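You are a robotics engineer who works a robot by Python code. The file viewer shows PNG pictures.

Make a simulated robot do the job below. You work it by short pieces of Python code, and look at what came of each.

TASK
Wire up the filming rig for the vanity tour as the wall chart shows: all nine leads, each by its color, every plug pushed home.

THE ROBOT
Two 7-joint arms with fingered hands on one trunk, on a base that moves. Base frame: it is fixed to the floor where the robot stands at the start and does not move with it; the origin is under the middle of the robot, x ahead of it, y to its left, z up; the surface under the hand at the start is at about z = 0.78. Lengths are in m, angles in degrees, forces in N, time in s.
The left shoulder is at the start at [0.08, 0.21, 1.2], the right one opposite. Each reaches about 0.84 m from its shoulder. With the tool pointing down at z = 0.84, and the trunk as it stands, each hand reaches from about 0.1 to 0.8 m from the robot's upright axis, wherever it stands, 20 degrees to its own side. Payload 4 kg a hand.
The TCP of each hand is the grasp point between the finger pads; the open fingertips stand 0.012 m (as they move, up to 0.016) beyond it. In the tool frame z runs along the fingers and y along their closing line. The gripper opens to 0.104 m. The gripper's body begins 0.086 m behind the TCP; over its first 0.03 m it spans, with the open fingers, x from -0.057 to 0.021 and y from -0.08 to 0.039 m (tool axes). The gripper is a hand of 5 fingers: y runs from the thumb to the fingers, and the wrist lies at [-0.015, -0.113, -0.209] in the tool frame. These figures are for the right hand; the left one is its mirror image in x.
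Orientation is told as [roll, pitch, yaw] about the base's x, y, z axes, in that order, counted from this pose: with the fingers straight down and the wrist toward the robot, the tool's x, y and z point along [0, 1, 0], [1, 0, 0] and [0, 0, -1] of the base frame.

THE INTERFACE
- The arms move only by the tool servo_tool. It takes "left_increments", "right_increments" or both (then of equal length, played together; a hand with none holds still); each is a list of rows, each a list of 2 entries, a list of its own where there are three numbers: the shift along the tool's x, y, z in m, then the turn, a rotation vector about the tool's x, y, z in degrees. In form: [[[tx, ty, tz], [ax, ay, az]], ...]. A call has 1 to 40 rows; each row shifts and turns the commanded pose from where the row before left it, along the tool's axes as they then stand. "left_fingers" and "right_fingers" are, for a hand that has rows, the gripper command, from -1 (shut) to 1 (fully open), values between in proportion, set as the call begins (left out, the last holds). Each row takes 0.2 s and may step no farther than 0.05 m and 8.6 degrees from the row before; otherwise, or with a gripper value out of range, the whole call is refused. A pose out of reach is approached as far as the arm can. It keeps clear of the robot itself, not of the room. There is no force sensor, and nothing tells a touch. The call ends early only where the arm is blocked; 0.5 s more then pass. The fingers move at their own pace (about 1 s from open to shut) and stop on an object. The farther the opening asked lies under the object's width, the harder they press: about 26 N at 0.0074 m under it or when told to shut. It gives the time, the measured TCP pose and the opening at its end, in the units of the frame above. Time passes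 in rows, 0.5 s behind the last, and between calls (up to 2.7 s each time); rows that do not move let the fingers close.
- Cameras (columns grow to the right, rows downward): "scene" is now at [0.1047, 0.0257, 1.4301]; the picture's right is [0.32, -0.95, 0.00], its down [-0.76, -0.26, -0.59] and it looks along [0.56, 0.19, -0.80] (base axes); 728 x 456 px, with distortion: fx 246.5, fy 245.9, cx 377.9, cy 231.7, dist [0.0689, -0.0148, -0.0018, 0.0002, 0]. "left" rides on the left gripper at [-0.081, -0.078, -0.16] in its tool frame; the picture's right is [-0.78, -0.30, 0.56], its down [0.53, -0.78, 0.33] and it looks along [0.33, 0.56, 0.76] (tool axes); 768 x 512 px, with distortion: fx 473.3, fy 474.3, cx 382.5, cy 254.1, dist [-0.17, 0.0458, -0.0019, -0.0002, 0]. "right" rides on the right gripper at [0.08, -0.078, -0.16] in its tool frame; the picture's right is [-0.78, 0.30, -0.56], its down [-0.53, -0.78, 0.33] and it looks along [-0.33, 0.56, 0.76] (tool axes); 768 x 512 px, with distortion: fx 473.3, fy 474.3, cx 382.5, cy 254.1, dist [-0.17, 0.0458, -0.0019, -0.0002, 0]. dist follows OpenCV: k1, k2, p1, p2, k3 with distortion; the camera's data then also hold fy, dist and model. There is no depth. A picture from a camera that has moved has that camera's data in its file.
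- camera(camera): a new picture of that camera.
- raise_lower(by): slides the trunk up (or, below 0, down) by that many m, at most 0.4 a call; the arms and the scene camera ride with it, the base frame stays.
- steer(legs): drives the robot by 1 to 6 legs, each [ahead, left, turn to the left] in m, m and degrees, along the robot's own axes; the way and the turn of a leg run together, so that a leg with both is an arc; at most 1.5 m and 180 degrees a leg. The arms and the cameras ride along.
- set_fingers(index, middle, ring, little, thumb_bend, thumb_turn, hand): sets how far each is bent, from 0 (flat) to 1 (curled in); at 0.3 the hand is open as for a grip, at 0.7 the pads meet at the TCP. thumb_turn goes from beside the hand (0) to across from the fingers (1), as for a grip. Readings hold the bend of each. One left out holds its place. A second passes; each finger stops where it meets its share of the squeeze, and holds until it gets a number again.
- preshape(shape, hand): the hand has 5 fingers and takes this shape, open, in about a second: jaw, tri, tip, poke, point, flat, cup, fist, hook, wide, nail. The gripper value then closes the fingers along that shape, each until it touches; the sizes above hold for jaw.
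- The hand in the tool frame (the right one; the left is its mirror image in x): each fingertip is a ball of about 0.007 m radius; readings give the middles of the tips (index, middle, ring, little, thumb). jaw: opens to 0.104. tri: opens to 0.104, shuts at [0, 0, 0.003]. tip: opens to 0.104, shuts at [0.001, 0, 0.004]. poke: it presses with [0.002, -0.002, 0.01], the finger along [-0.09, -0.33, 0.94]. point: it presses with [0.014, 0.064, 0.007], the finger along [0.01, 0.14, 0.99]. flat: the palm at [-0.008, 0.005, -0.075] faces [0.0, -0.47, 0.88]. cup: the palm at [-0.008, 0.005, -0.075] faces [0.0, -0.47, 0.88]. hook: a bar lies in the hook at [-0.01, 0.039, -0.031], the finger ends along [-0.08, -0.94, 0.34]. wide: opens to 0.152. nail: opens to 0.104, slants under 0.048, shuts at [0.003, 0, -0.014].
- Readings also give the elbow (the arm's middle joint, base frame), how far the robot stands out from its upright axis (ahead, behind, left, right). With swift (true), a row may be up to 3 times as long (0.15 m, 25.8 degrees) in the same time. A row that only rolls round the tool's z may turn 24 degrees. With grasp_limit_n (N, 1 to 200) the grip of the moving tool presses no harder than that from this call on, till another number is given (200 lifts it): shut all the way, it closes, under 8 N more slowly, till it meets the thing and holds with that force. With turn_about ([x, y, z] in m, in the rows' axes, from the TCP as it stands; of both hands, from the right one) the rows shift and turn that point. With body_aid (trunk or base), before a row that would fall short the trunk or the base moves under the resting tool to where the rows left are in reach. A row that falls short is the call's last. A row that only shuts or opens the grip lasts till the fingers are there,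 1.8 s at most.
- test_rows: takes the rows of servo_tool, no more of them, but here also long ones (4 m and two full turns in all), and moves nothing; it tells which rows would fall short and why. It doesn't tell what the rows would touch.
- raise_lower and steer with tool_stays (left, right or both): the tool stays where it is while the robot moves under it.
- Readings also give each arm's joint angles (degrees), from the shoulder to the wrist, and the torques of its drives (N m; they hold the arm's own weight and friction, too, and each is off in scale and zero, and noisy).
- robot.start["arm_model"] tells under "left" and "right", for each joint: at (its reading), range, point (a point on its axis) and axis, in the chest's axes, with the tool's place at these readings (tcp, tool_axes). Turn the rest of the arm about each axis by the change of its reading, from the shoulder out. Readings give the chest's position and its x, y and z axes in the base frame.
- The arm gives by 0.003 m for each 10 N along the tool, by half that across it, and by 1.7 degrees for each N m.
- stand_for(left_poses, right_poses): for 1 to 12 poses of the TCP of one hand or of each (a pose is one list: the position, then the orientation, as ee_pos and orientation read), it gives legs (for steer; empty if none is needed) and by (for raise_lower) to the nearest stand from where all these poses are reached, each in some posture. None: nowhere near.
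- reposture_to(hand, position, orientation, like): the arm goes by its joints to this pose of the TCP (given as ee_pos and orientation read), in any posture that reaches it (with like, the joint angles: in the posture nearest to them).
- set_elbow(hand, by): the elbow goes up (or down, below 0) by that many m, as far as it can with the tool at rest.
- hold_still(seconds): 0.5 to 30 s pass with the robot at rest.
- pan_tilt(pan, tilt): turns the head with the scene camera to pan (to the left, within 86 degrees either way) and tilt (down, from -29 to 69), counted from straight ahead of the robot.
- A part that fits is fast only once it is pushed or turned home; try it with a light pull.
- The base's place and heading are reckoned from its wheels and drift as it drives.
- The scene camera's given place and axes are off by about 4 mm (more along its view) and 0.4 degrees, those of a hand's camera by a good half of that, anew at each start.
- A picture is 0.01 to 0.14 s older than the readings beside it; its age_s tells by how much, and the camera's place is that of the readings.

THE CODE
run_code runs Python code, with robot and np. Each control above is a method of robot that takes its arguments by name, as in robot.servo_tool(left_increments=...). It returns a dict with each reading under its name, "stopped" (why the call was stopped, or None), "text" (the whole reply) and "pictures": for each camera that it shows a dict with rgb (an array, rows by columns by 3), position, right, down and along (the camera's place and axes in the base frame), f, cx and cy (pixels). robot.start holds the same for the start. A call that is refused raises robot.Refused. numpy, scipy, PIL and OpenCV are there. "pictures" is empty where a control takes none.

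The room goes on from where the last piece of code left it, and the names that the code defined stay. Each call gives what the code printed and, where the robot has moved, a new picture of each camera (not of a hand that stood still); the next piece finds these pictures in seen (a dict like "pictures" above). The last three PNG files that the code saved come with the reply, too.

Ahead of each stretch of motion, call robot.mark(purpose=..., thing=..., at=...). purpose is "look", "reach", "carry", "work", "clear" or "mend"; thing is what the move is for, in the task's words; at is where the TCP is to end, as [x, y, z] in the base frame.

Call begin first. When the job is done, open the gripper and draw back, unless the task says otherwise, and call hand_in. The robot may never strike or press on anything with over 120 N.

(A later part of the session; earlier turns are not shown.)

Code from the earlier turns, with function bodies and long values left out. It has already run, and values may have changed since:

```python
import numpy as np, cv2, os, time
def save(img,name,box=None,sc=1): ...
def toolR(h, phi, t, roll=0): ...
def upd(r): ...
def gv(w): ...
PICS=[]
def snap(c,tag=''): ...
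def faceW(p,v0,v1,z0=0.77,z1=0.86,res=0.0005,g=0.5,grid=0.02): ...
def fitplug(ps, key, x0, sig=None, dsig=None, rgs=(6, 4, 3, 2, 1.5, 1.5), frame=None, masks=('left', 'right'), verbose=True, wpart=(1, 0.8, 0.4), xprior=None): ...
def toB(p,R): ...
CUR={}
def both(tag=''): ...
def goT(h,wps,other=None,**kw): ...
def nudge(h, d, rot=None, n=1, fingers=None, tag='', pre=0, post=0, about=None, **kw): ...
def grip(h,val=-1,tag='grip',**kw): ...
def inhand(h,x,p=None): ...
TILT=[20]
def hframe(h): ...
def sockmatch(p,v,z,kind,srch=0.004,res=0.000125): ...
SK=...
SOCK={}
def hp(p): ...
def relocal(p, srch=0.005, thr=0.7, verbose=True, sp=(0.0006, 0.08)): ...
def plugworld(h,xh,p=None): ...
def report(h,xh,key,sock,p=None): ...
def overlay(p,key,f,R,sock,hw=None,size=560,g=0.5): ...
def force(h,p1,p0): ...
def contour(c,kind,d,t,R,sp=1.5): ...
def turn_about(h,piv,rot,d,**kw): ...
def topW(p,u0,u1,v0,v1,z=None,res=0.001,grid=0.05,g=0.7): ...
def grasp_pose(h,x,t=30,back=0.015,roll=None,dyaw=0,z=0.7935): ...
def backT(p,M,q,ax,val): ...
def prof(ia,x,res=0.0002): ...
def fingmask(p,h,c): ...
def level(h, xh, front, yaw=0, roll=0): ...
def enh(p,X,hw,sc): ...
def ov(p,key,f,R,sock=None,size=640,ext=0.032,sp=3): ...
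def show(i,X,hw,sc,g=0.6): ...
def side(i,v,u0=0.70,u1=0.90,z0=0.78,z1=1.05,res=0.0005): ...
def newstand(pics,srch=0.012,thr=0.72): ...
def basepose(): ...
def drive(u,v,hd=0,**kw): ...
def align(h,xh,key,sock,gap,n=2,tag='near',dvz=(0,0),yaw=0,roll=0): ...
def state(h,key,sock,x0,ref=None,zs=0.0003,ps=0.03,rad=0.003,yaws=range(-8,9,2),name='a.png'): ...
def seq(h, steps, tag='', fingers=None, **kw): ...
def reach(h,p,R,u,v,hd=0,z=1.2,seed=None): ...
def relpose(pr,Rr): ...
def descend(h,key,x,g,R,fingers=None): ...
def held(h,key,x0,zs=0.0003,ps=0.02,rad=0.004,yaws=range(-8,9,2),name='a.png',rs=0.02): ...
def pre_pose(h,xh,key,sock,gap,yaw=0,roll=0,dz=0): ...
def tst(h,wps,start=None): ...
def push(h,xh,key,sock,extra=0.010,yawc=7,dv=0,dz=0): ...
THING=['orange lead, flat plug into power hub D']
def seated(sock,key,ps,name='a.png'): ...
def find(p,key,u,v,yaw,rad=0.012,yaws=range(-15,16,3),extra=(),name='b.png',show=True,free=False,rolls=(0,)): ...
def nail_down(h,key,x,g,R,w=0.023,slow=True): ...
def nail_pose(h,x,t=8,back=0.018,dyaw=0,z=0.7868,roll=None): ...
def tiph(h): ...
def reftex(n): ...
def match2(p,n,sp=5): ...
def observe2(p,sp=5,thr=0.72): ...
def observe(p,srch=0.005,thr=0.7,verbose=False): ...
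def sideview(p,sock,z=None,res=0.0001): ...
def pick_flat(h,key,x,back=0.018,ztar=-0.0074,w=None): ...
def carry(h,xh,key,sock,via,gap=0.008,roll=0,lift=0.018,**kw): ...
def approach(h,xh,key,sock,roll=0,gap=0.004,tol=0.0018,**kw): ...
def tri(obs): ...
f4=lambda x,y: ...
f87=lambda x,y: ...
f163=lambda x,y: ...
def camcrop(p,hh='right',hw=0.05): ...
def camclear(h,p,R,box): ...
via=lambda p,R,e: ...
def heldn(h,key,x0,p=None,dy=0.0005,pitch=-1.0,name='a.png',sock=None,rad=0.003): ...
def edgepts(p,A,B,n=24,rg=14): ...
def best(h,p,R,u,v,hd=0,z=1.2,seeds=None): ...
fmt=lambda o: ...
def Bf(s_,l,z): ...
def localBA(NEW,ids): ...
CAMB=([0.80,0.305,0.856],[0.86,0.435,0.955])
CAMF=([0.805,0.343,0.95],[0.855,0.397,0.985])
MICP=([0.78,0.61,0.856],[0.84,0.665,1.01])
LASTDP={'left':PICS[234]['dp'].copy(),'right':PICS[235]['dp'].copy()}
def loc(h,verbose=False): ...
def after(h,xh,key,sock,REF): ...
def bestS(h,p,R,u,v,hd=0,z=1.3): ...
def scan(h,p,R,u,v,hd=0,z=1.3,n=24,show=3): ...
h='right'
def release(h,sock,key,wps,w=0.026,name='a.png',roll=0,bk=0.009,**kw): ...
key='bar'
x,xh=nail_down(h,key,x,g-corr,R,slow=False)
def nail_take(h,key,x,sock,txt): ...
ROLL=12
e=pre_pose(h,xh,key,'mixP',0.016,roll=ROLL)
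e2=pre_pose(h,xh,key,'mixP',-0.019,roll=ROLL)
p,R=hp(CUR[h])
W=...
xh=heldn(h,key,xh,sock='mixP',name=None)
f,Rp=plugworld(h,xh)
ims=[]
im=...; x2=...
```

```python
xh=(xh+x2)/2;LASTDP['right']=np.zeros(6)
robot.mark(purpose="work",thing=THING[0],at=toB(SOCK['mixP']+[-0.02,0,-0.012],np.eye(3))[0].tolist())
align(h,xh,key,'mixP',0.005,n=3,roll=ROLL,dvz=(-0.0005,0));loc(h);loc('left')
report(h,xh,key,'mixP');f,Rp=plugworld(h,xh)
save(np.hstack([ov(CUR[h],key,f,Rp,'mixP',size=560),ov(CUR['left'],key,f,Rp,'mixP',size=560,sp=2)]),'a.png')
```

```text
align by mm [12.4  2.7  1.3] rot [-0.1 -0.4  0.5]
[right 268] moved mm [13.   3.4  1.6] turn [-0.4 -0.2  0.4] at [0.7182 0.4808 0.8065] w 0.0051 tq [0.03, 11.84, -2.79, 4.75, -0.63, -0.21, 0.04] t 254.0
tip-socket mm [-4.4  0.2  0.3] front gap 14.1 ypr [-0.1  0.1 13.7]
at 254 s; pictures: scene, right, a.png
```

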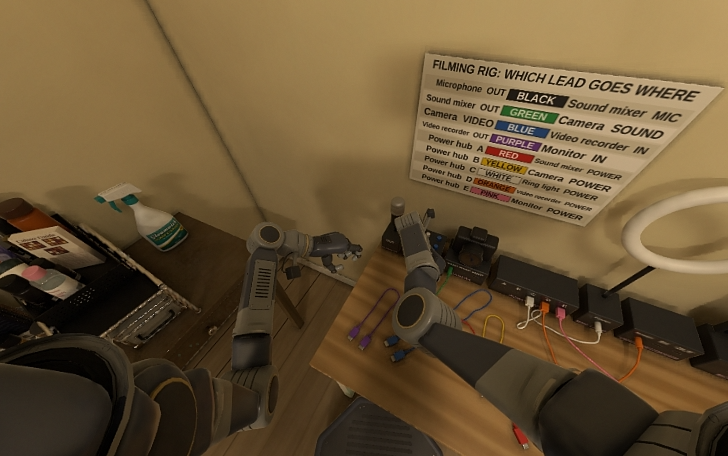

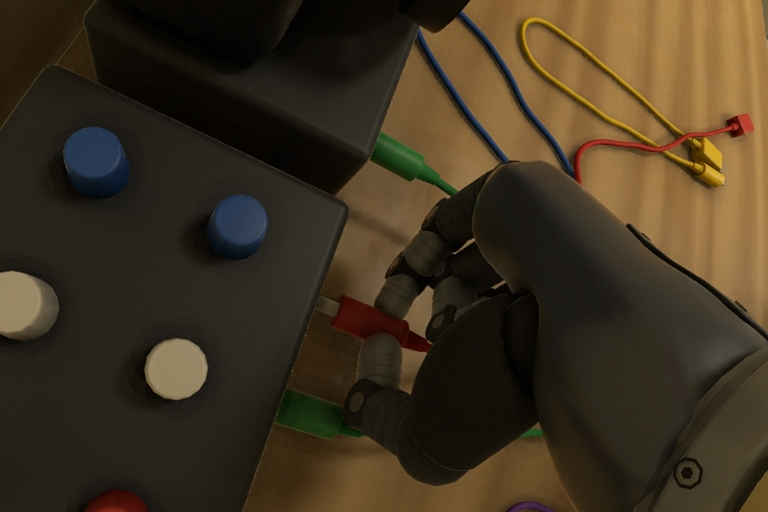

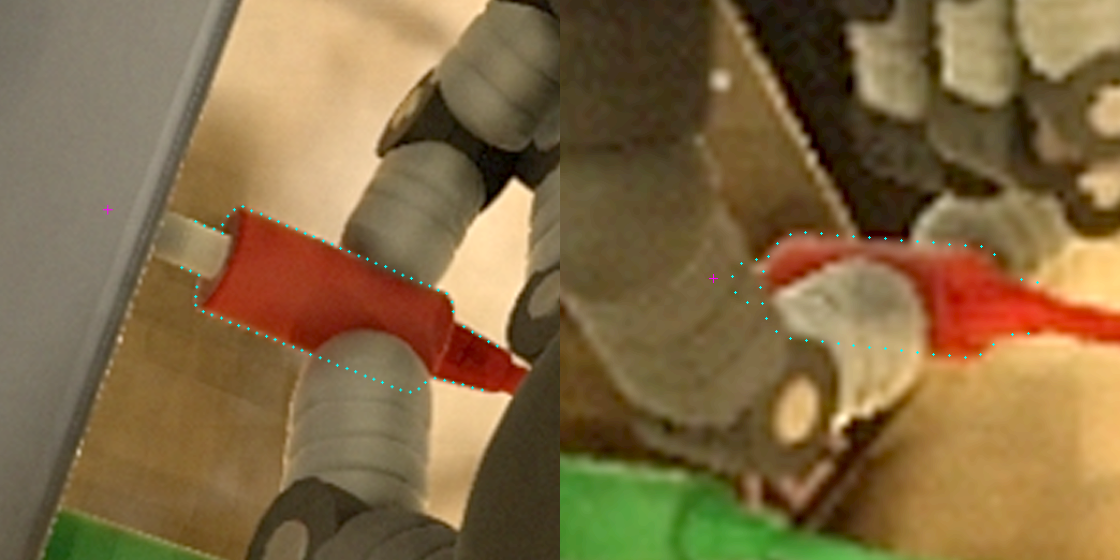

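```python
REF=push(h,xh,key,'mixP',extra=0.008,yawc=0.5,dv=-0.0004)
after(h,xh,key,'mixP',REF)
loc('left');save(ov(CUR['left'],key,SOCK['mixP'],np.eye(3),'mixP',size=560,sp=2,ext=0.05),'b.png')
```

```text
tip-socket mm [-4.4  0.2  0.3] front gap 14.1 ypr [-0.1  0.1 13.7]
[right 270] asked [22.1  0.1 -0.3] moved [15.2  0.5 -0.9] turn [-0.1 -0.  -1.4] at [0.7335 0.4813 0.8056] w 0.0054 t 255.9
force on plug (u,v,z) [13.   1.4 -0.7] resid [ 0.02 -0.28  0.07  0.75  0.09  0.02 -0.17]
tip-socket mm [10.8 -0.1 -0.6] front gap -1.1 ypr [-1.5  0.1 13.6]
tips [[4.8, 8.5, -13.299999999999999], [1.9, -12.3, -15.8]]
at 256 s; pictures: scene, right, a.png, b.png
```

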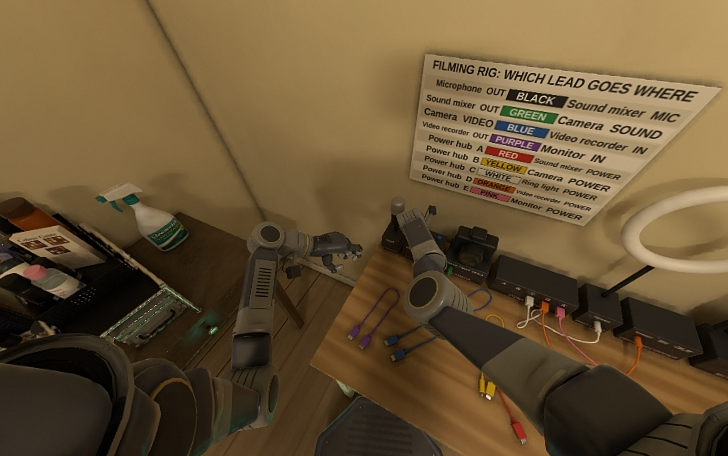

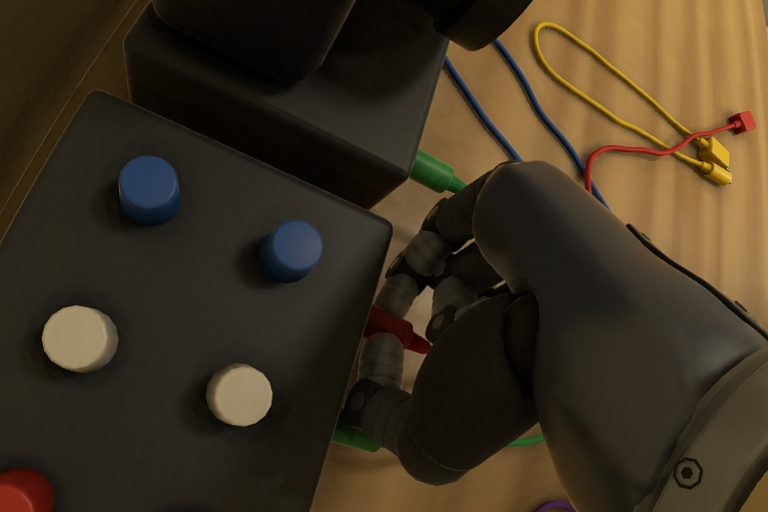

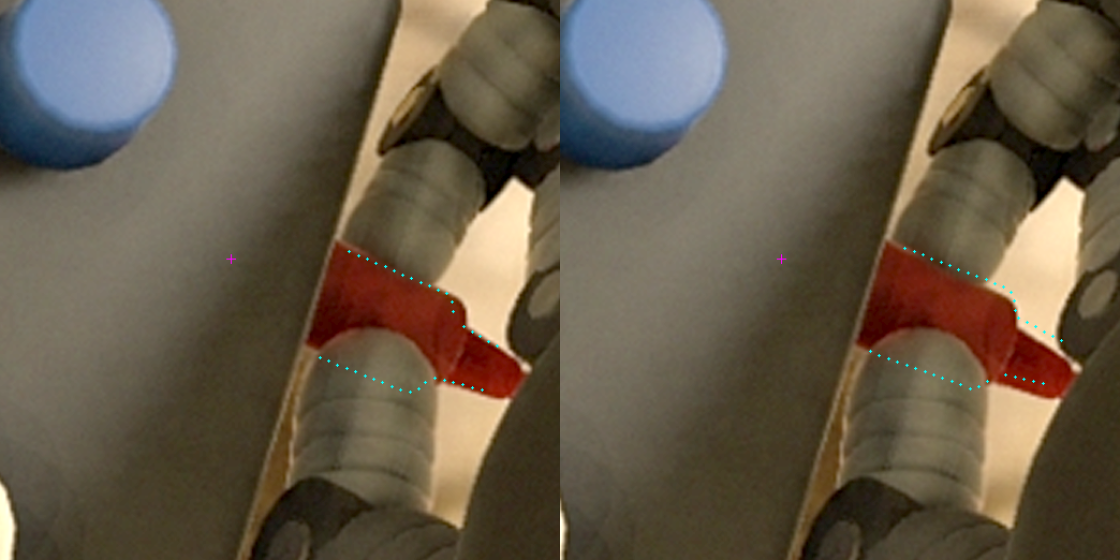

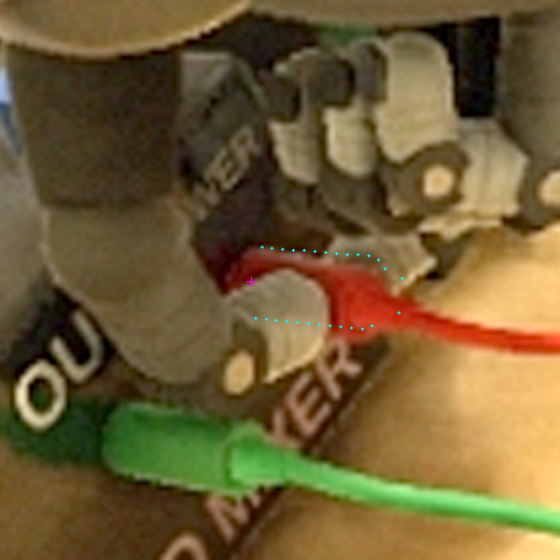

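```python
seq(h,[([-0.011,0,0],[0,0,1.2],3,SOCK['mixP'])],tag='pull');loc(h);force(h,CUR[h],REF);off,_=report(h,xh,key,'mixP')
assert off[0]>0.008
release(h,'mixP',key,lambda p,R:[(np.array([0.625,0.43,0.87]),toolR(h,28,16,2))],w=0.024,roll=12,bk=0.010)
s=snap('scene');save(topW(s,0.30,0.80,0.0,0.70,res=0.0007),'b.png')
xU=find(PICS[270],'usb',0.385,0.16,-155,rad=0.02,yaws=range(-20,21,4),name='c.png')
```

```text
[right 272] asked [-11.   -0.4   0. ] moved [-1.4 -1.   0.1] turn [ 0.2 -0.2  1.4] at [0.7321 0.4803 0.8057] w 0.0055 t 256.8
force on plug (u,v,z) [-1.7  0.4  0.7] resid [-0.47 -0.3  -0.04  0.19 -0.06  0.02  0.  ]
tip-socket mm [ 9.4 -0.4 -0.3] front gap 0.3 ypr [-0.2 -0.1 13.8]
[right 274] rows 11 err mm [-3.1  0.7  2.2] deg 0.24 at [0.6219 0.4307 0.8722] w 0.0245 q [-83, 21, 66, 89, -56, -88, 102] elb [0.26 0.32 1.02] t 260.3
bar pos [753.6 480.5 818.4] ypr [-3.1  0.3 -0. ] sd [0.31 0.1  0.29] [0.3 1.5 0. ] med|e| [0.13] n [95]
SEATED mixP 753.6 labels [11]
usb pos [398.2 148.5 784.6] ypr [-140.4   -0.5    0.1] sd [0.77 0.7  0.3 ] [0.8 0.7 0.8] med|e| [0.17] n [50]
at 260 s; pictures: scene, right, a.png, b.png, c.png
```

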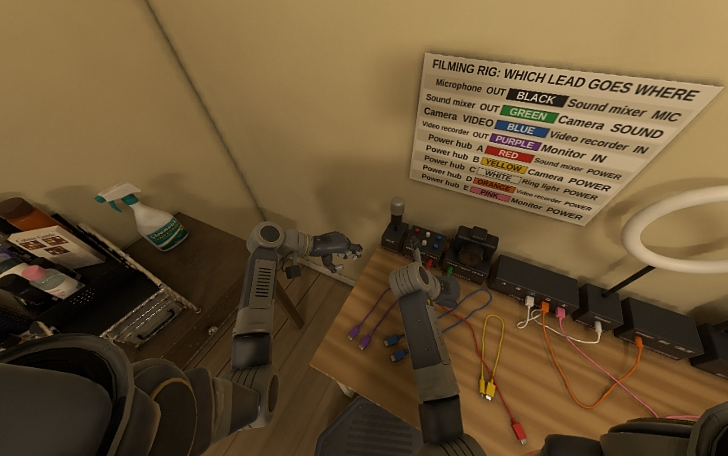

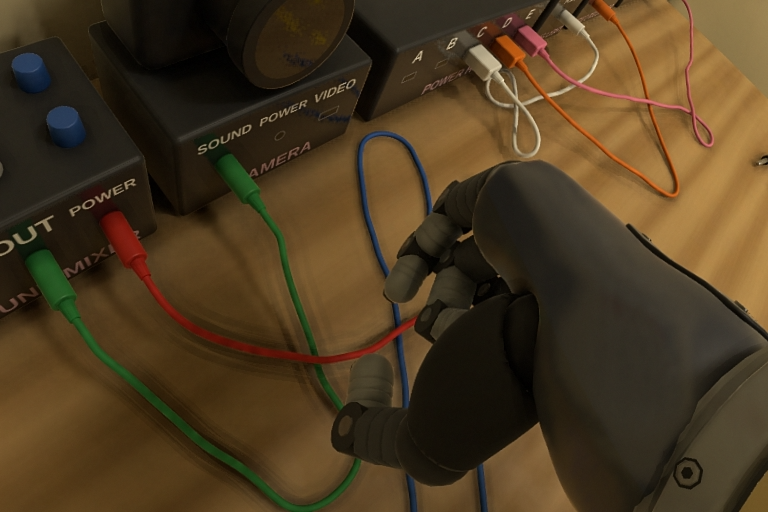

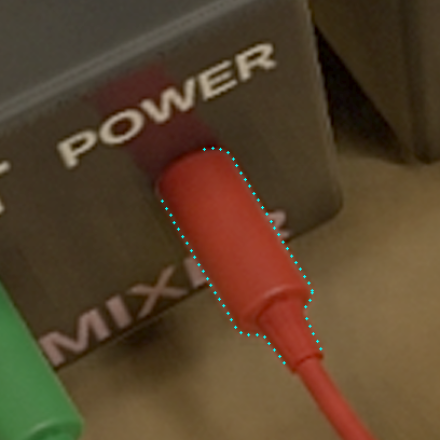

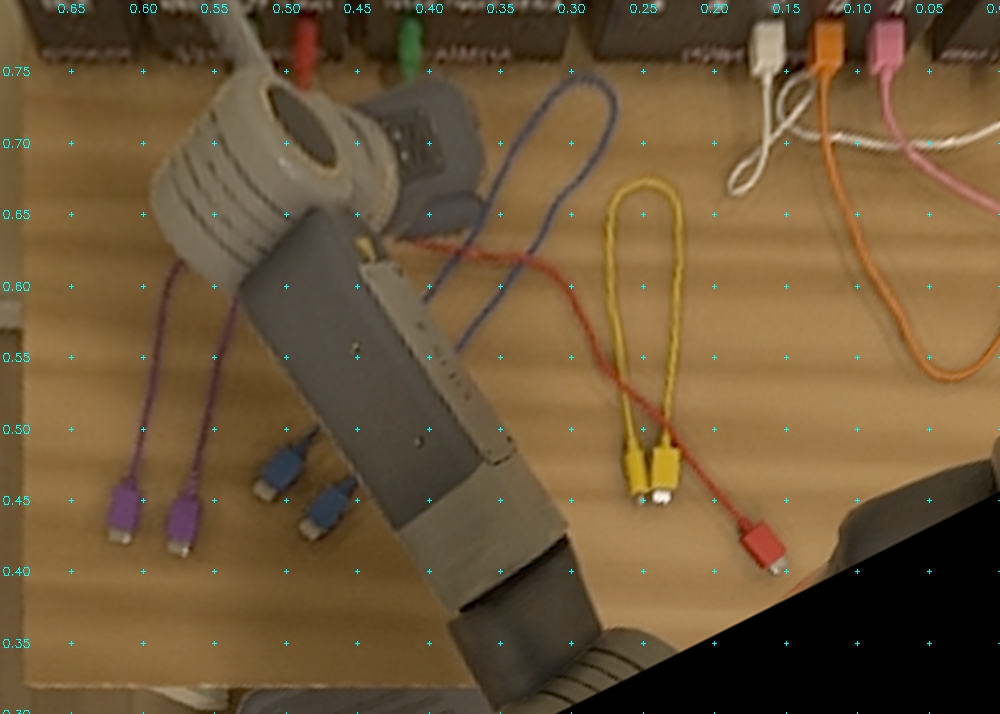

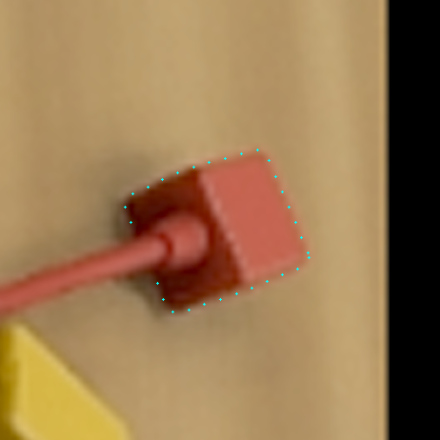

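```python
def JT(hh):
    return {'redusb':([0.412,0.16,0.7925],toolR(hh,-140,30,0)),'A':([0.748,0.25,0.826],toolR(hh,-5 if hh=='right' else 5,30,0)),'yelusb':([0.478,0.233,0.7925],toolR(hh,178,30,0)),'B':([0.748,0.21,0.826],toolR(hh,-5 if hh=='right' else 5,30,0)),
     'yelbar':([0.475,0.28,0.7725],toolR(hh,190,8,0)),'camP':([0.742,0.37,0.806],toolR(hh,0,8,12)),'blue1':([0.475,0.49,0.7925],toolR(hh,140,30,0)),'camV':([0.748,0.33,0.826],toolR(hh,-5 if hh=='right' else 5,30,0)),'blue2':([0.45,0.46,0.7925],toolR(hh,140,30,0))}
for hh,sts in (('right',[(0.154,0.399,20,1.3),(0.154,0.399,0,1.27)]),('left',[(0.152,0.20,0,1.26),(0.152,0.10,0,1.28),(0.152,0.25,-15,1.28)])):
    for st in sts:
        print(hh,st)
        for k,(p_,R_) in JT(hh).items(): print('   ',k,scan(hh,p_,R_,*st,n=10,show=2))
```

```text
right (0.154, 0.399, 20, 1.3)
    redusb ['[-15, 54, 127, 78, 92, 87, 5] m20', '[-85, -45, 62, 78, -105, 98, 82] m17']
    A ['[-46, 32, 75, 67, 102, 62, -57] m53', '[-24, 19, 30, 67, -56, -77, 130] m38']
    yelusb ['[-81, -36, 77, 73, 80, -89, -75] m26', '[-82, -38, 74, 73, -96, 87, 105] m25']
    B ['[-40, 24, 65, 70, 113, 65, -60] m50', '[-28, 18, 43, 70, -58, -71, 123] m44']
    yelbar ['[-61, -28, 60, 88, 63, -80, -89] m35', '[-66, -32, 59, 88, -112, 76, 93] m34']
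    camP ['[-38, 55, 89, 50, 91, 66, -74] m48', '[-37, 49, 76, 50, -77, -72, 107] m43']
    blue1 ['[-22, -12, 11, 89, 47, -55, -28] m54', '[11, -12, -14, 89, 43, -60, -34] m54']
    camV ['[-49, 44, 83, 57, 84, 62, -46] m53', '[-29, 27, 27, 57, -59, -83, 138] m32']
    blue2 ['[-2, -18, 0, 94, 47, -59, -37] m48', '[-28, -20, 16, 94, 51, -53, -30] m46']
right (0.154, 0.399, 0, 1.27)
    redusb ['[50, 59, -119, 72, -79, 88, 87] m27', '[52, 56, -116, 72, 96, -91, -93] m24']
    A ['[-54, 49, 77, 51, 81, 59, -53] m49', '[-50, 42, 59, 51, -83, -67, 127] m45']
    yelusb ['[58, 40, -90, 67, 86, -88, -68] m27', '[-24, 66, 127, 67, 104, 95, 46] m20']
    B ['[-51, 44, 71, 56, 91, 59, -59] m54', '[-50, 42, 66, 56, -84, -62, 121] m51']
    yelbar ['[65, 38, -104, 83, 77, -72, -77] m42', '[62, 44, -109, 83, -96, 66, 104] m38']
    camP ['[-16, 67, -102, 22, -112, 78, -39] m20', '[-40, 63, 80, 22, 82, 72, -60] m20']
    blue1 ['[15, 4, -47, 83, 44, -61, -22] m54', '[42, 24, -97, 83, 58, -44, -5] m50']
    camV ['[-53, 55, 76, 36, 73, 67, -40] m34', '[-47, 47, 44, 36, 100, 76, -40] m34']
    blue2 ['[-32, -4, 6, 89, 44, -64, -27] m51', '[58, 27, -113, 89, 59, -43, -6] m34']
left (0.152, 0.2, 0, 1.26)
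    redusb ['[-29, -12, 4, 97, 44, -65, -27] m50', '[11, -14, -27, 97, 39, -71, -34] m44']
    A ['[-53, 56, 73, 34, 73, 70, -39] m32', '[-46, 48, 37, 34, 105, 79, -39] m32']
    yelusb ['[34, 47, -98, 67, -79, 70, 124] m45', '[34, 40, -87, 67, 90, -78, -56] m37']
    B ['[-46, 56, 45, 20, -85, -79, 149] m18', '[-49, 60, 72, 20, 69, 74, -30] m18']
    yelbar ['[70, 38, -114, 91, 71, -56, -52] m33', '[69, 40, -114, 91, -108, 55, 128] m33']
    camP ['[-36, 58, 76, 25, 65, 76, -60] m23', '[-33, 53, 51, 25, 89, 81, -62] m23']
    blue1 ['[-18, 64, 117, 56, 77, 96, 19] m19', '[45, 60, -110, 56, 100, -97, -105] m18']
    camV ['[-54, 51, 77, 50, 79, 61, -52] m48', '[-51, 44, 58, 50, -84, -69, 128] m44']
    blue2 ['[46, 62, -117, 64, -75, 91, 81] m24', '[-26, 65, 120, 64, 80, 94, 18] m21']
left (0.152, 0.1, 0, 1.28)
    redusb ['[-46, -20, 34, 96, 59, -69, -42] m46', '[-44, -20, 33, 96, -122, 70, 138] m34']
    A ['[-52, 49, 77, 49, 81, 59, -51] m47', '[-48, 42, 57, 49, -83, -66, 129] m43']
    yelusb ['[49, 43, -94, 64, 93, -83, -68] m32', '[-29, 65, 126, 64, 106, 94, 49] m21']
    B ['[-52, 51, 76, 42, 77, 63, -45] m40', '[-48, 45, 55, 42, -85, -70, 135] m37']
    yelbar ['[-84, -20, 80, 85, 58, -83, -81] m23', '[73, 56, -125, 85, -81, 46, 107] m22']
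    camP ['[-25, 45, 43, 34, 98, 73, -70] m32', '[-30, 52, 74, 34, 70, 65, -69] m32']
    blue1 ['[2, 59, 108, 40, 75, 96, 17] m19', '[48, 61, -113, 40, -82, 99, 57] m16']
    camV ['[-49, 48, 84, 57, 83, 49, -63] m55', '[-44, 38, 61, 57, -78, -60, 118] m54']
    blue2 ['[-7, 59, 113, 52, 77, 94, 13] m21', '[54, 59, -112, 52, 94, -98, -115] m17']
left (0.152, 0.25, -15, 1.28)
    redusb ['[-31, -19, 6, 98, 43, -50, -19] m47', '[62, 45, -138, 98, 24, -19, 53] m9']
    A ['[-49, 53, 80, 40, 73, 70, -36] m38', '[-42, 43, 45, 40, 103, 81, -36] m34']
    yelusb ['[54, 39, -100, 74, -90, 68, 128] m44', '[55, 29, -88, 74, 77, -78, -53] m37']
    B ['[-45, 57, 78, 28, 68, 74, -28] m26', '[-14, 65, -113, 28, -120, 87, -3] m26']
    yelbar ['[-47, -17, 40, 95, 48, -71, -64] m44', '[-9, -12, 12, 95, 40, -78, -72] m37']
    camP ['[-34, 53, 82, 37, 68, 74, -61] m35', '[-32, 47, 62, 37, -93, -80, 118] m35']
    blue1 ['[65, 60, -120, 66, -79, 89, 80] m26', '[67, 57, -116, 66, 97, -92, -99] m23']
    camV ['[-46, 37, 58, 57, 102, 73, -48] m42', '[-48, 39, 64, 57, -83, -71, 131] m41']
    blue2 ['[68, 56, -118, 73, 96, -89, -93] m26', '[66, 58, -122, 73, -80, 86, 87] m25']
at 260 s; pictures: none, as the robot has not moved
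```

```python
THING[0]='red lead, flat plug into Power hub A'
TILT[0]=30;h='left';key='usb'
g,R=grasp_pose(h,xU,back=0.018,z=0.7925)
robot.mark(purpose="reach",thing='red lead, flat plug',at=toB(g,R)[0].tolist())
drive(0.150,0.165,0)
a,b=both('stand');newstand([a,b]);print(hp(a)[0],hp(b)[0])
upd(robot.preshape(shape='tip',hand='left'))
WL=[(np.array([0.50,0.21,0.90]),toolR(h,-143,24,6)),(g+[0,0,0.045],R,0.025)]
WR=[(np.array([0.60,-0.10,0.90]),toolR('right',60,12,-5)),(np.array([0.58,-0.17,0.93]),toolR('right',112,10,-16))]
goT(h,WL+[(g,R)],other=WR,test=True)
```

```text
leg [ -0.046  -0.228 -20.42 ] base now [0.15  0.168 0.32 ] t 262.7
 pic 276 left 12 labels, med res 0.09 dp [0.1 0.2 0. ]
 pic 277 right 5 labels, med res 0.18 dp [ 0.2 -0.3 -0.3]
stand 8 [ 0.5 -0.1] -0.04
[0.6289 0.2928 0.9302] [0.5994 0.0352 0.8716]
16 every row is in reach
left fingertips at the last pose, as now bent (base frame): [[0.434, 0.163, 0.792], [0.411, 0.229, 0.829], [0.421, 0.246, 0.828], [0.429, 0.255, 0.828], [0.349, 0.244, 0.789]]
right fingertips at the last pose, as now bent (base frame): [[0.607, -0.097, 0.948], [0.588, -0.127, 0.972], [0.593, -0.144, 0.975], [0.596, -0.155, 0.979], [0.574, -0.116, 0.938]]
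at 264 s; pictures: scene, right, left
```

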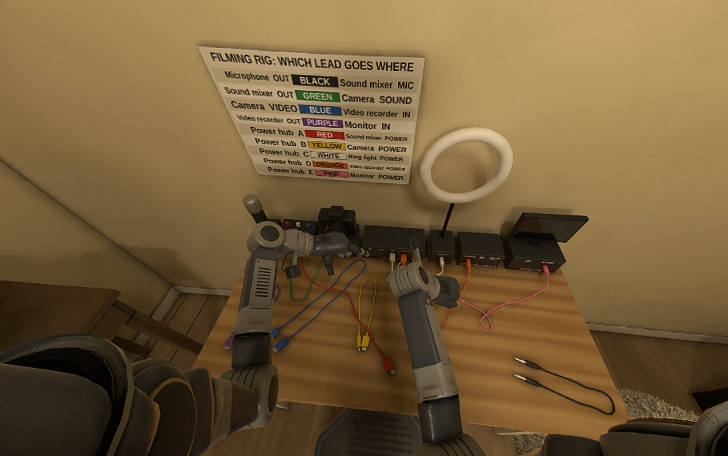

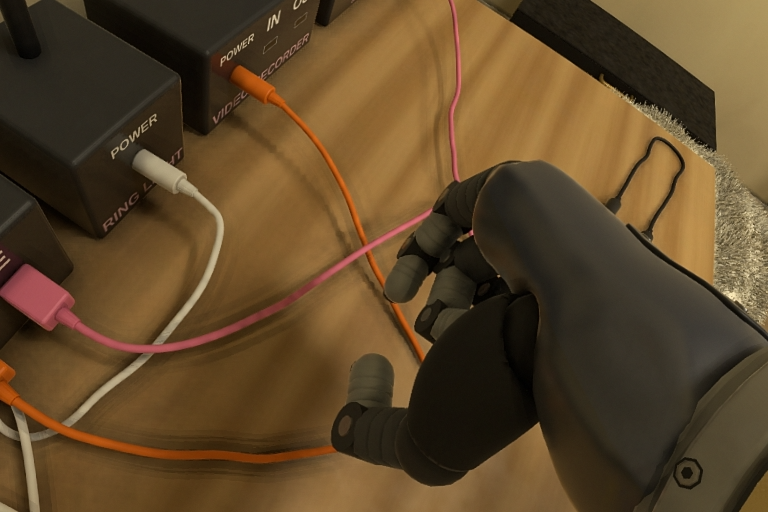

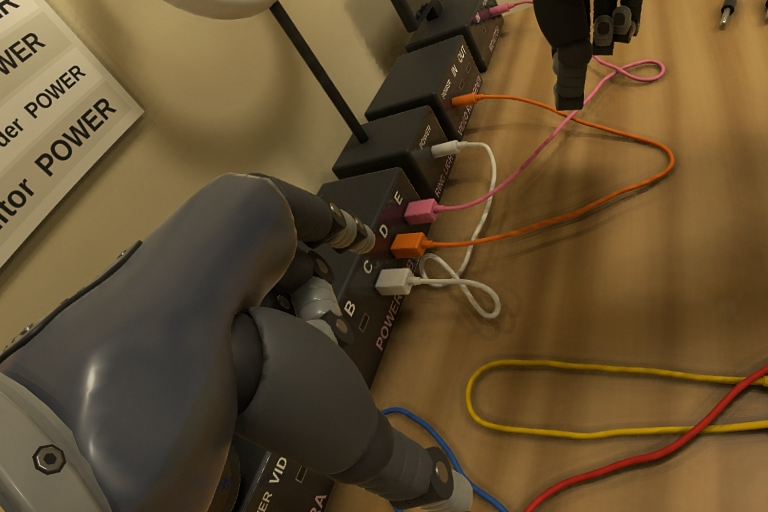

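```python
r=goT(h,WL,other=WR,fingers=gv(0.030),tag='hover');print(r['right_joint angles'])
print(loc(h,True),loc('right',True));x=find(CUR[h],key,xU[0],xU[1],np.degrees(xU[3]),rad=0.008,yaws=range(-9,10,3),name='a.png')
```

```text
[left 278] rows 16 err mm [-0.4 -2.5  0. ] deg 0.22 at [0.413  0.1587 0.8375] w 0.0303 q [13, -16, -21, 100, 42, -76, -42] elb [0.13 0.36 1.02] t 269.8
[-75.8, -59.5, 72.0, 94.4, 103.1, -36.9, -48.3]
pic 278 left labels 2 shift mm [0.6 0.8 0.2] rot [-0.02 -0.13 -0.07] res {'ringP': 0.2, 'recV': 0.0}
pic 279 right labels 8 shift mm [1.  1.7 0.6] rot [ 0.19 -0.    0.01] res 0.22
2 8
usb pos [400.  151.4 784.6] ypr [-140.1   -0.2    0.1] sd [0.09 0.14 0.29] [0.5 0.8 0.8] med|e| [0.13] n [94]
at 270 s; pictures: scene, right, left, a.png
```

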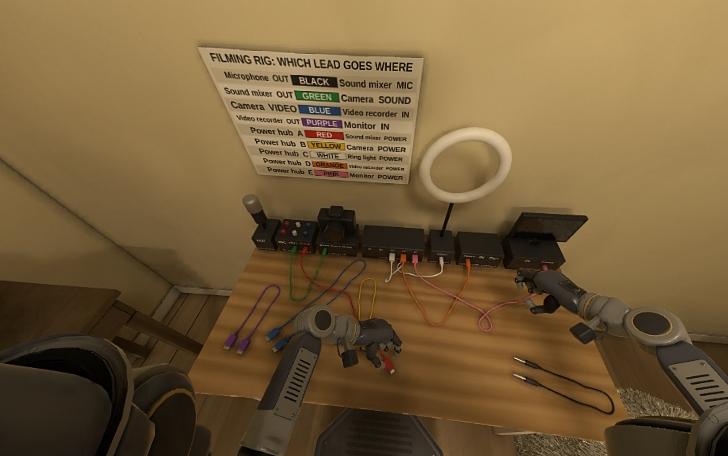

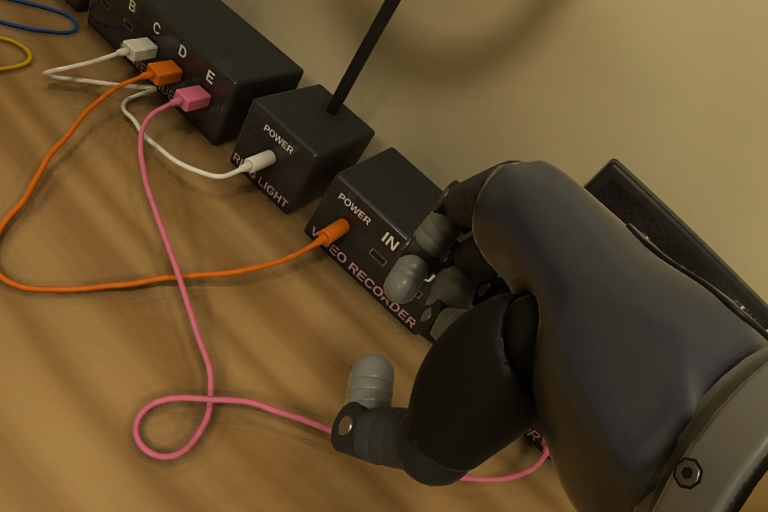

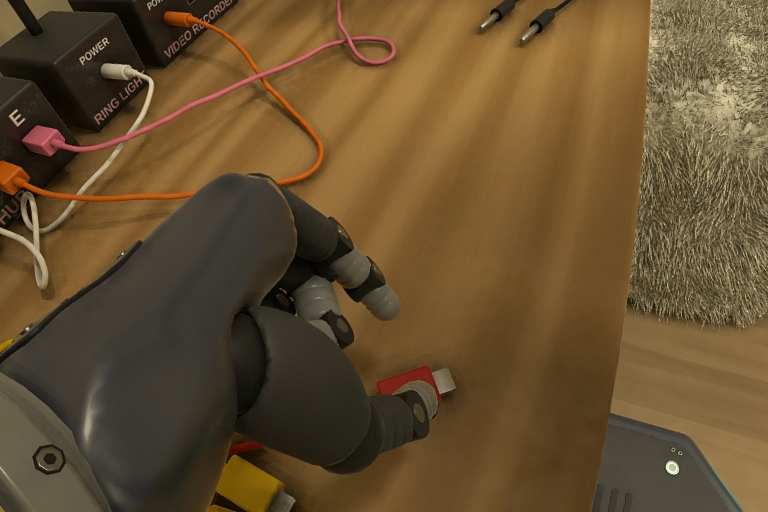

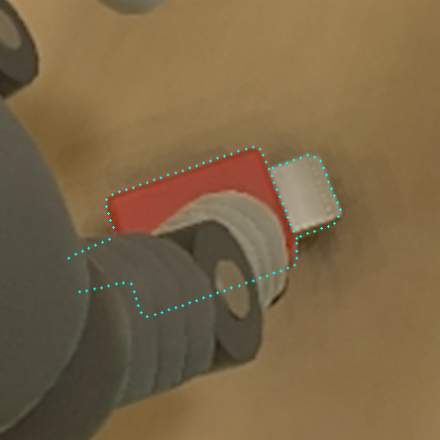

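```python
xh=pick_flat(h,key,x)
```

```text
[left 280] rows 5 err mm [ 1.  -0.1 -0.5] deg 0.45 at [0.4161 0.1641 0.7916] w 0.0307 q [14, -15, -19, 91, 44, -71, -48] elb [0.14 0.36 1.01] t 271.2
usb pos [400.3 150.4 784.5] ypr [-140.9   -0.1    0.2] sd [0.07 0.13 0.26] [0.3 0.4 0.5] med|e| [0.21] n [208]
in hand [20.9  0.1 -7.1] [-1.2 -0.1 -1.2] tips [[0.4, 21.3, 3.7], [-1.1, -22.7, 3.5]] tq [-0.1, 2.11, -0.94, 4.07, 0.5, -0.08, -0.31] z 0.7916
force on plug (u,v,z) [-0.8 -0.3 -2.9] resid [ 0.01  0.82  0.21 -0.55  0.1  -0.09  0.01]
[left 282] w 0.012 tips [[-1.1, 10.2, 4.6], [-1.2, -16.4, 2.4]] at [0.4156 0.1639 0.7911] tq [0.08, 1.71, -0.44, 4.85, 0.68, 0.1, -0.38] t 272.7
usb pos [20.4 -3.4 -6.5] ypr [-1.   1.4 -0.7] sd [0.07 0.13 0.27] [0.4 0.7 1. ] med|e| [0.2] n [126]
   tips [[-1.1, 10.2, 4.6], [-1.2, -16.4, 2.4]]
at 273 s; pictures: scene, left, a.png
```

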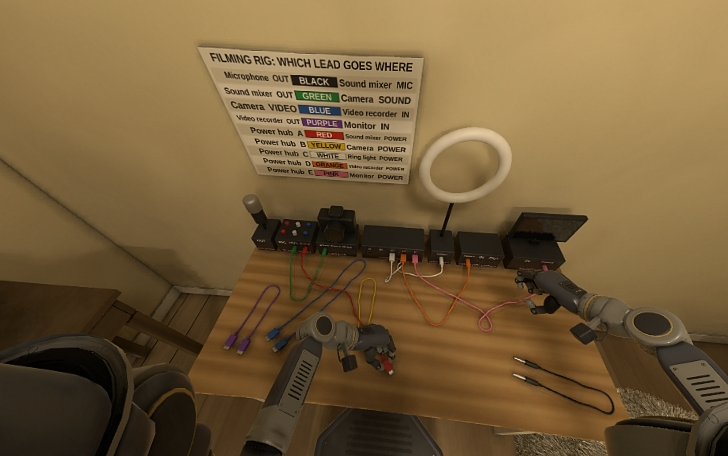

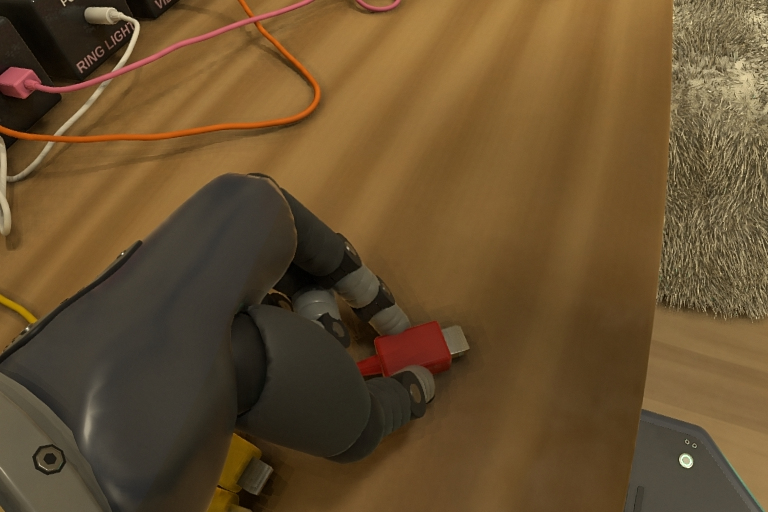

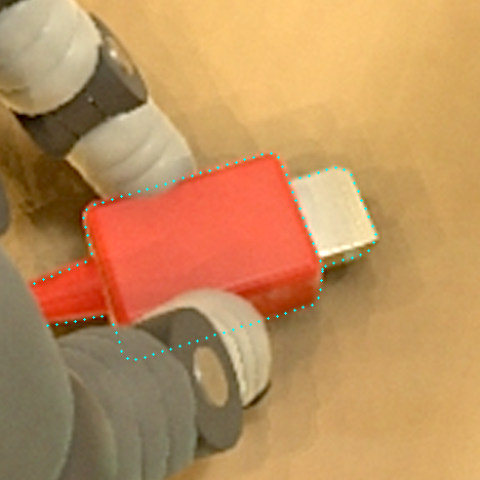

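```python
via=lambda p,R,e:[(np.array([0.47,0.21,0.89]),toolR(h,-108,28,0)),(np.array([0.57,0.30,0.92]),toolR(h,-52,28,0)),(np.array([0.665,0.28,0.885]),toolR(h,-12,30,0))]
carry(h,xh,key,'A',via,gap=0.009)
xh=state(h,key,'A',xh)
```

```text
[left 284] rows 24 err mm [ 0.3 -1.5  1.6] deg 0.13 at [0.7158 0.2518 0.8262] w 0.0136 q [-25, 32, -17, 48, -39, -86, 146] elb [0.36 0.32 1.04] t 279.2
pic 284 left labels 5 shift mm [-0.2  0.6  0.3] rot [ 0.13 -0.05 -0.01] res 0.41
tips [[-1.3, 12.2, 3.9], [-3.0, -15.6, 3.2]]
usb pos [21.3 -2.1 -6.5] ypr [ 1.9  1.2 -1.6] sd [0.08 0.15 0.28] [0.4 0.7 1.4] med|e| [0.21] n [127]
tip-socket mm [-8.   1.3  2.2] front gap 16.9 ypr [ 3.  -0.4 -0.8]
at 279 s; pictures: scene, left, a.png
```

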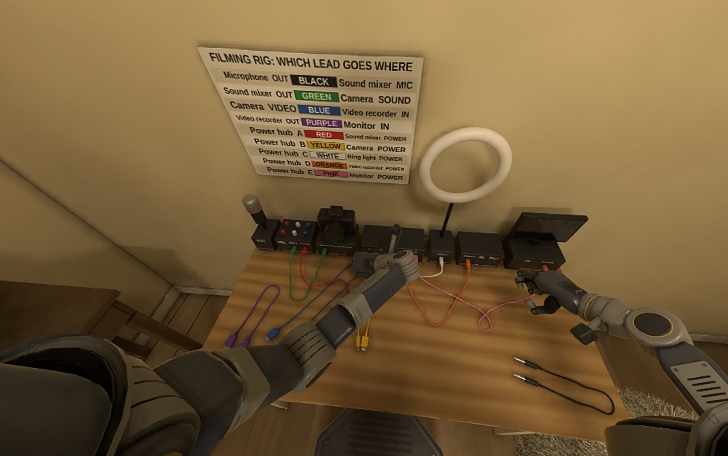

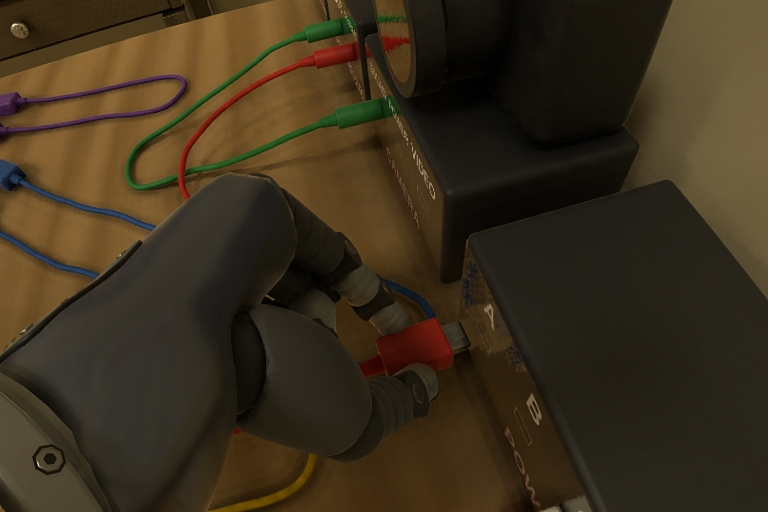

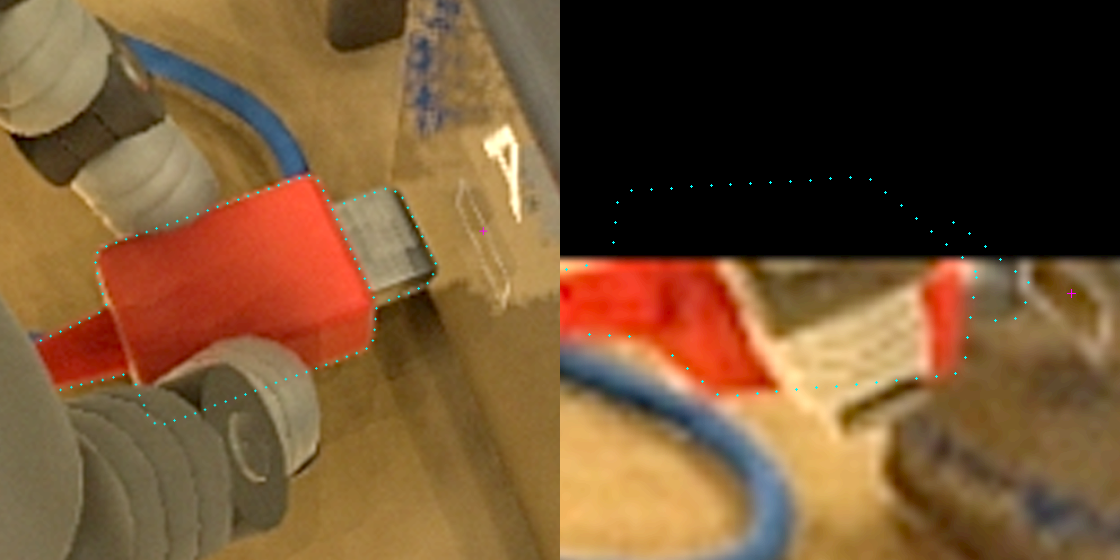

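```python
for p in (CUR[h],CUR['right'],PICS[279],PICS[276],PICS[235],PICS[258]):
    print(p['id'],{k:(round(float(m[0]),2),round(float(m[1])*1e3,1),round(float(m[2])*1e3,1)) for k in ('A','B') for m in [sockmatch(p,SK[k][0],0.818,SK[k][1])] if m})
x2,_,im=fitplug([CUR[h],CUR['right']],key,xh,sig=[.005,.005,.002,.3,.05,.03],rgs=(2,1.5,1.2),frame=lambda _:hframe(h)(CUR[h]));report(h,x2,key,'A')
save(faceW(CUR[h],0.19,0.29,z0=0.80,z1=0.85,res=0.0001,grid=0.01),'a.png')
```

```text
284 {'A': (0.6, 249.8, 816.5), 'B': (0.78, 209.0, 816.4)}
285 {'B': (0.67, 210.9, 818.0)}
279 {'B': (0.72, 210.6, 818.2)}
276 {'A': (0.61, 250.1, 818.2), 'B': (0.77, 209.9, 818.2)}
235 {'A': (0.87, 250.2, 817.8), 'B': (0.87, 210.0, 817.8)}
258 {'A': (0.95, 250.2, 818.2), 'B': (0.93, 210.1, 818.3)}
usb pos [21.4 -1.9 -6.9] ypr [ 1.7  0.6 -2.5] sd [0.1  0.22 0.46] [0.4 0.8 1.4] med|e| [0.27, 0.5] n [128, 24]
tip-socket mm [-7.8  1.6  1.8] front gap 16.8 ypr [ 2.8 -0.9 -1.8]
at 279 s; pictures: a.png
```

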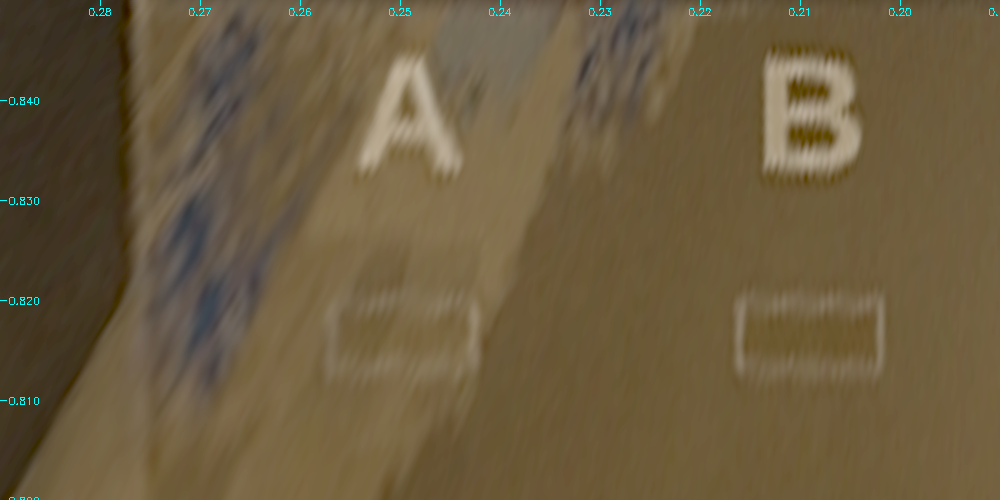

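```python
xh=(xh+x2)/2
robot.mark(purpose="work",thing=THING[0],at=toB(SOCK['A']+[-0.02,0,0.007],np.eye(3))[0].tolist())
align(h,xh,key,'A',0.0035,n=2,dvz=(-0.0005,0));loc(h,True)
xh=state(h,key,'A',xh,rad=0.002,yaws=range(-6,7,2),ps=0.02)
```

```text
align by mm [ 4.6 -0.6 -1.6] rot [ 1.3  0.7 -2.9]
[left 286] moved mm [ 4.7  0.3 -2.8] turn [ 1.1  0.8 -3.2] at [0.7205 0.2521 0.8234] w 0.0138 tq [0.3, 12.06, -0.15, 5.21, -1.01, -0.24, -0.22] t 280.1
pic 286 left labels 6 shift mm [-0.   0.9  0.5] rot [ 0.11 -0.06 -0.01] res 0.34
tips [[-1.3, 12.2, 3.9], [-3.0, -15.6, 3.2]]
usb pos [21.4 -2.  -6.7] ypr [ 1.7  0.9 -3. ] sd [0.08 0.15 0.29] [0.4 0.7 1.4] med|e| [0.16] n [122]
tip-socket mm [-3.2  0.5 -1.1] front gap 12.2 ypr [-0.4  0.1 -1.1]
at 280 s; pictures: scene, left, a.png
```

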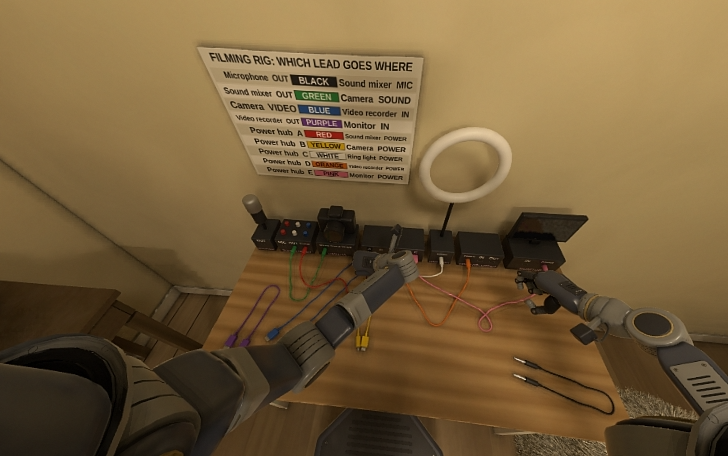

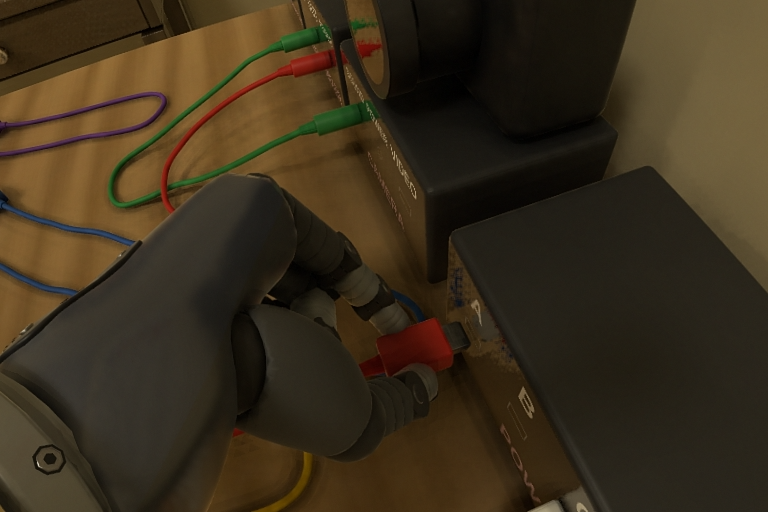

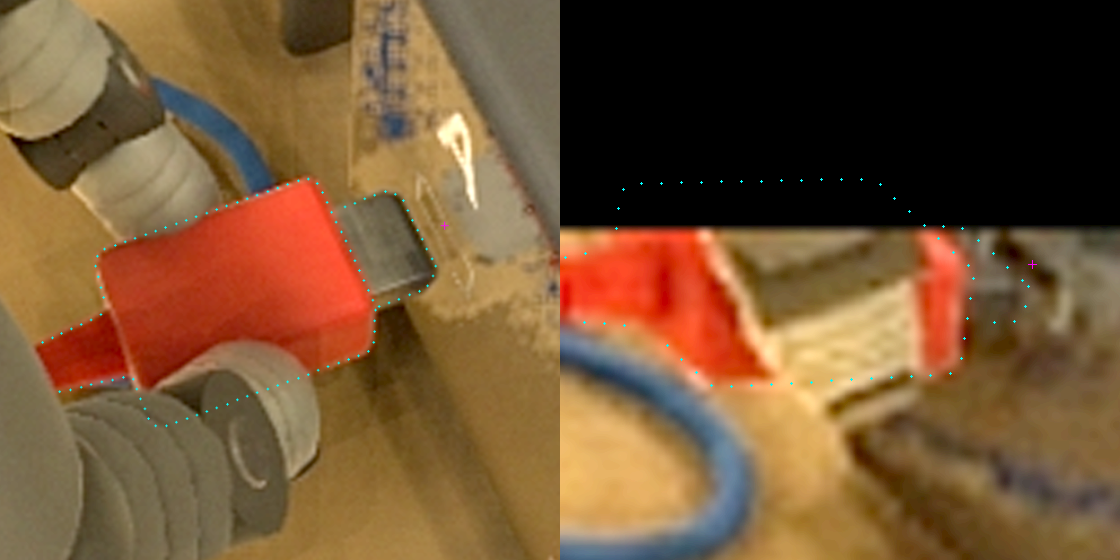

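```python
REF=push(h,xh,key,'A',extra=0.011,yawc=5,dv=-0.0004)
loc(h,True);xh2=state(h,key,'A',xh,ref=REF,rad=0.004,yaws=range(-10,11,2),ps=0.04)
```

```text
tip-socket mm [-3.2  0.5 -1.1] front gap 12.2 ypr [-0.4  0.1 -1.1]
[left 288] asked [23.2 -4.   1. ] moved [17.4 -2.4  3.1] turn [ 1.4 -0.   5.9] at [0.738  0.2497 0.8266] w 0.0115 t 282.4
pic 288 left labels 5 shift mm [-0.5  1.1  0.1] rot [-0.01 -0.01  0.02] res {'tA': 0.1, 'camV': 1.2, 'camN': 0.2, 'mixX': 3.1, 'mixP': 0.1}
tips [[-1.6, 13.1, 4.3], [5.4, -13.2, 2.6]]
force on plug (u,v,z) [13.3 -2.  -3.8] resid [-0.18  0.97 -0.18 -0.84 -0.   -0.03 -0.08]
usb pos [15.6 -3.  -6.8] ypr [-7.3  1.1 -2.4] sd [0.11 0.17 0.29] [0.6 1.3 1.6] med|e| [0.27] n [72]
tip-socket mm [ 8.2 -1.8  1.2] front gap 0.8 ypr [-3.4  0.8  0.9]
at 282 s; pictures: scene, left, a.png
```

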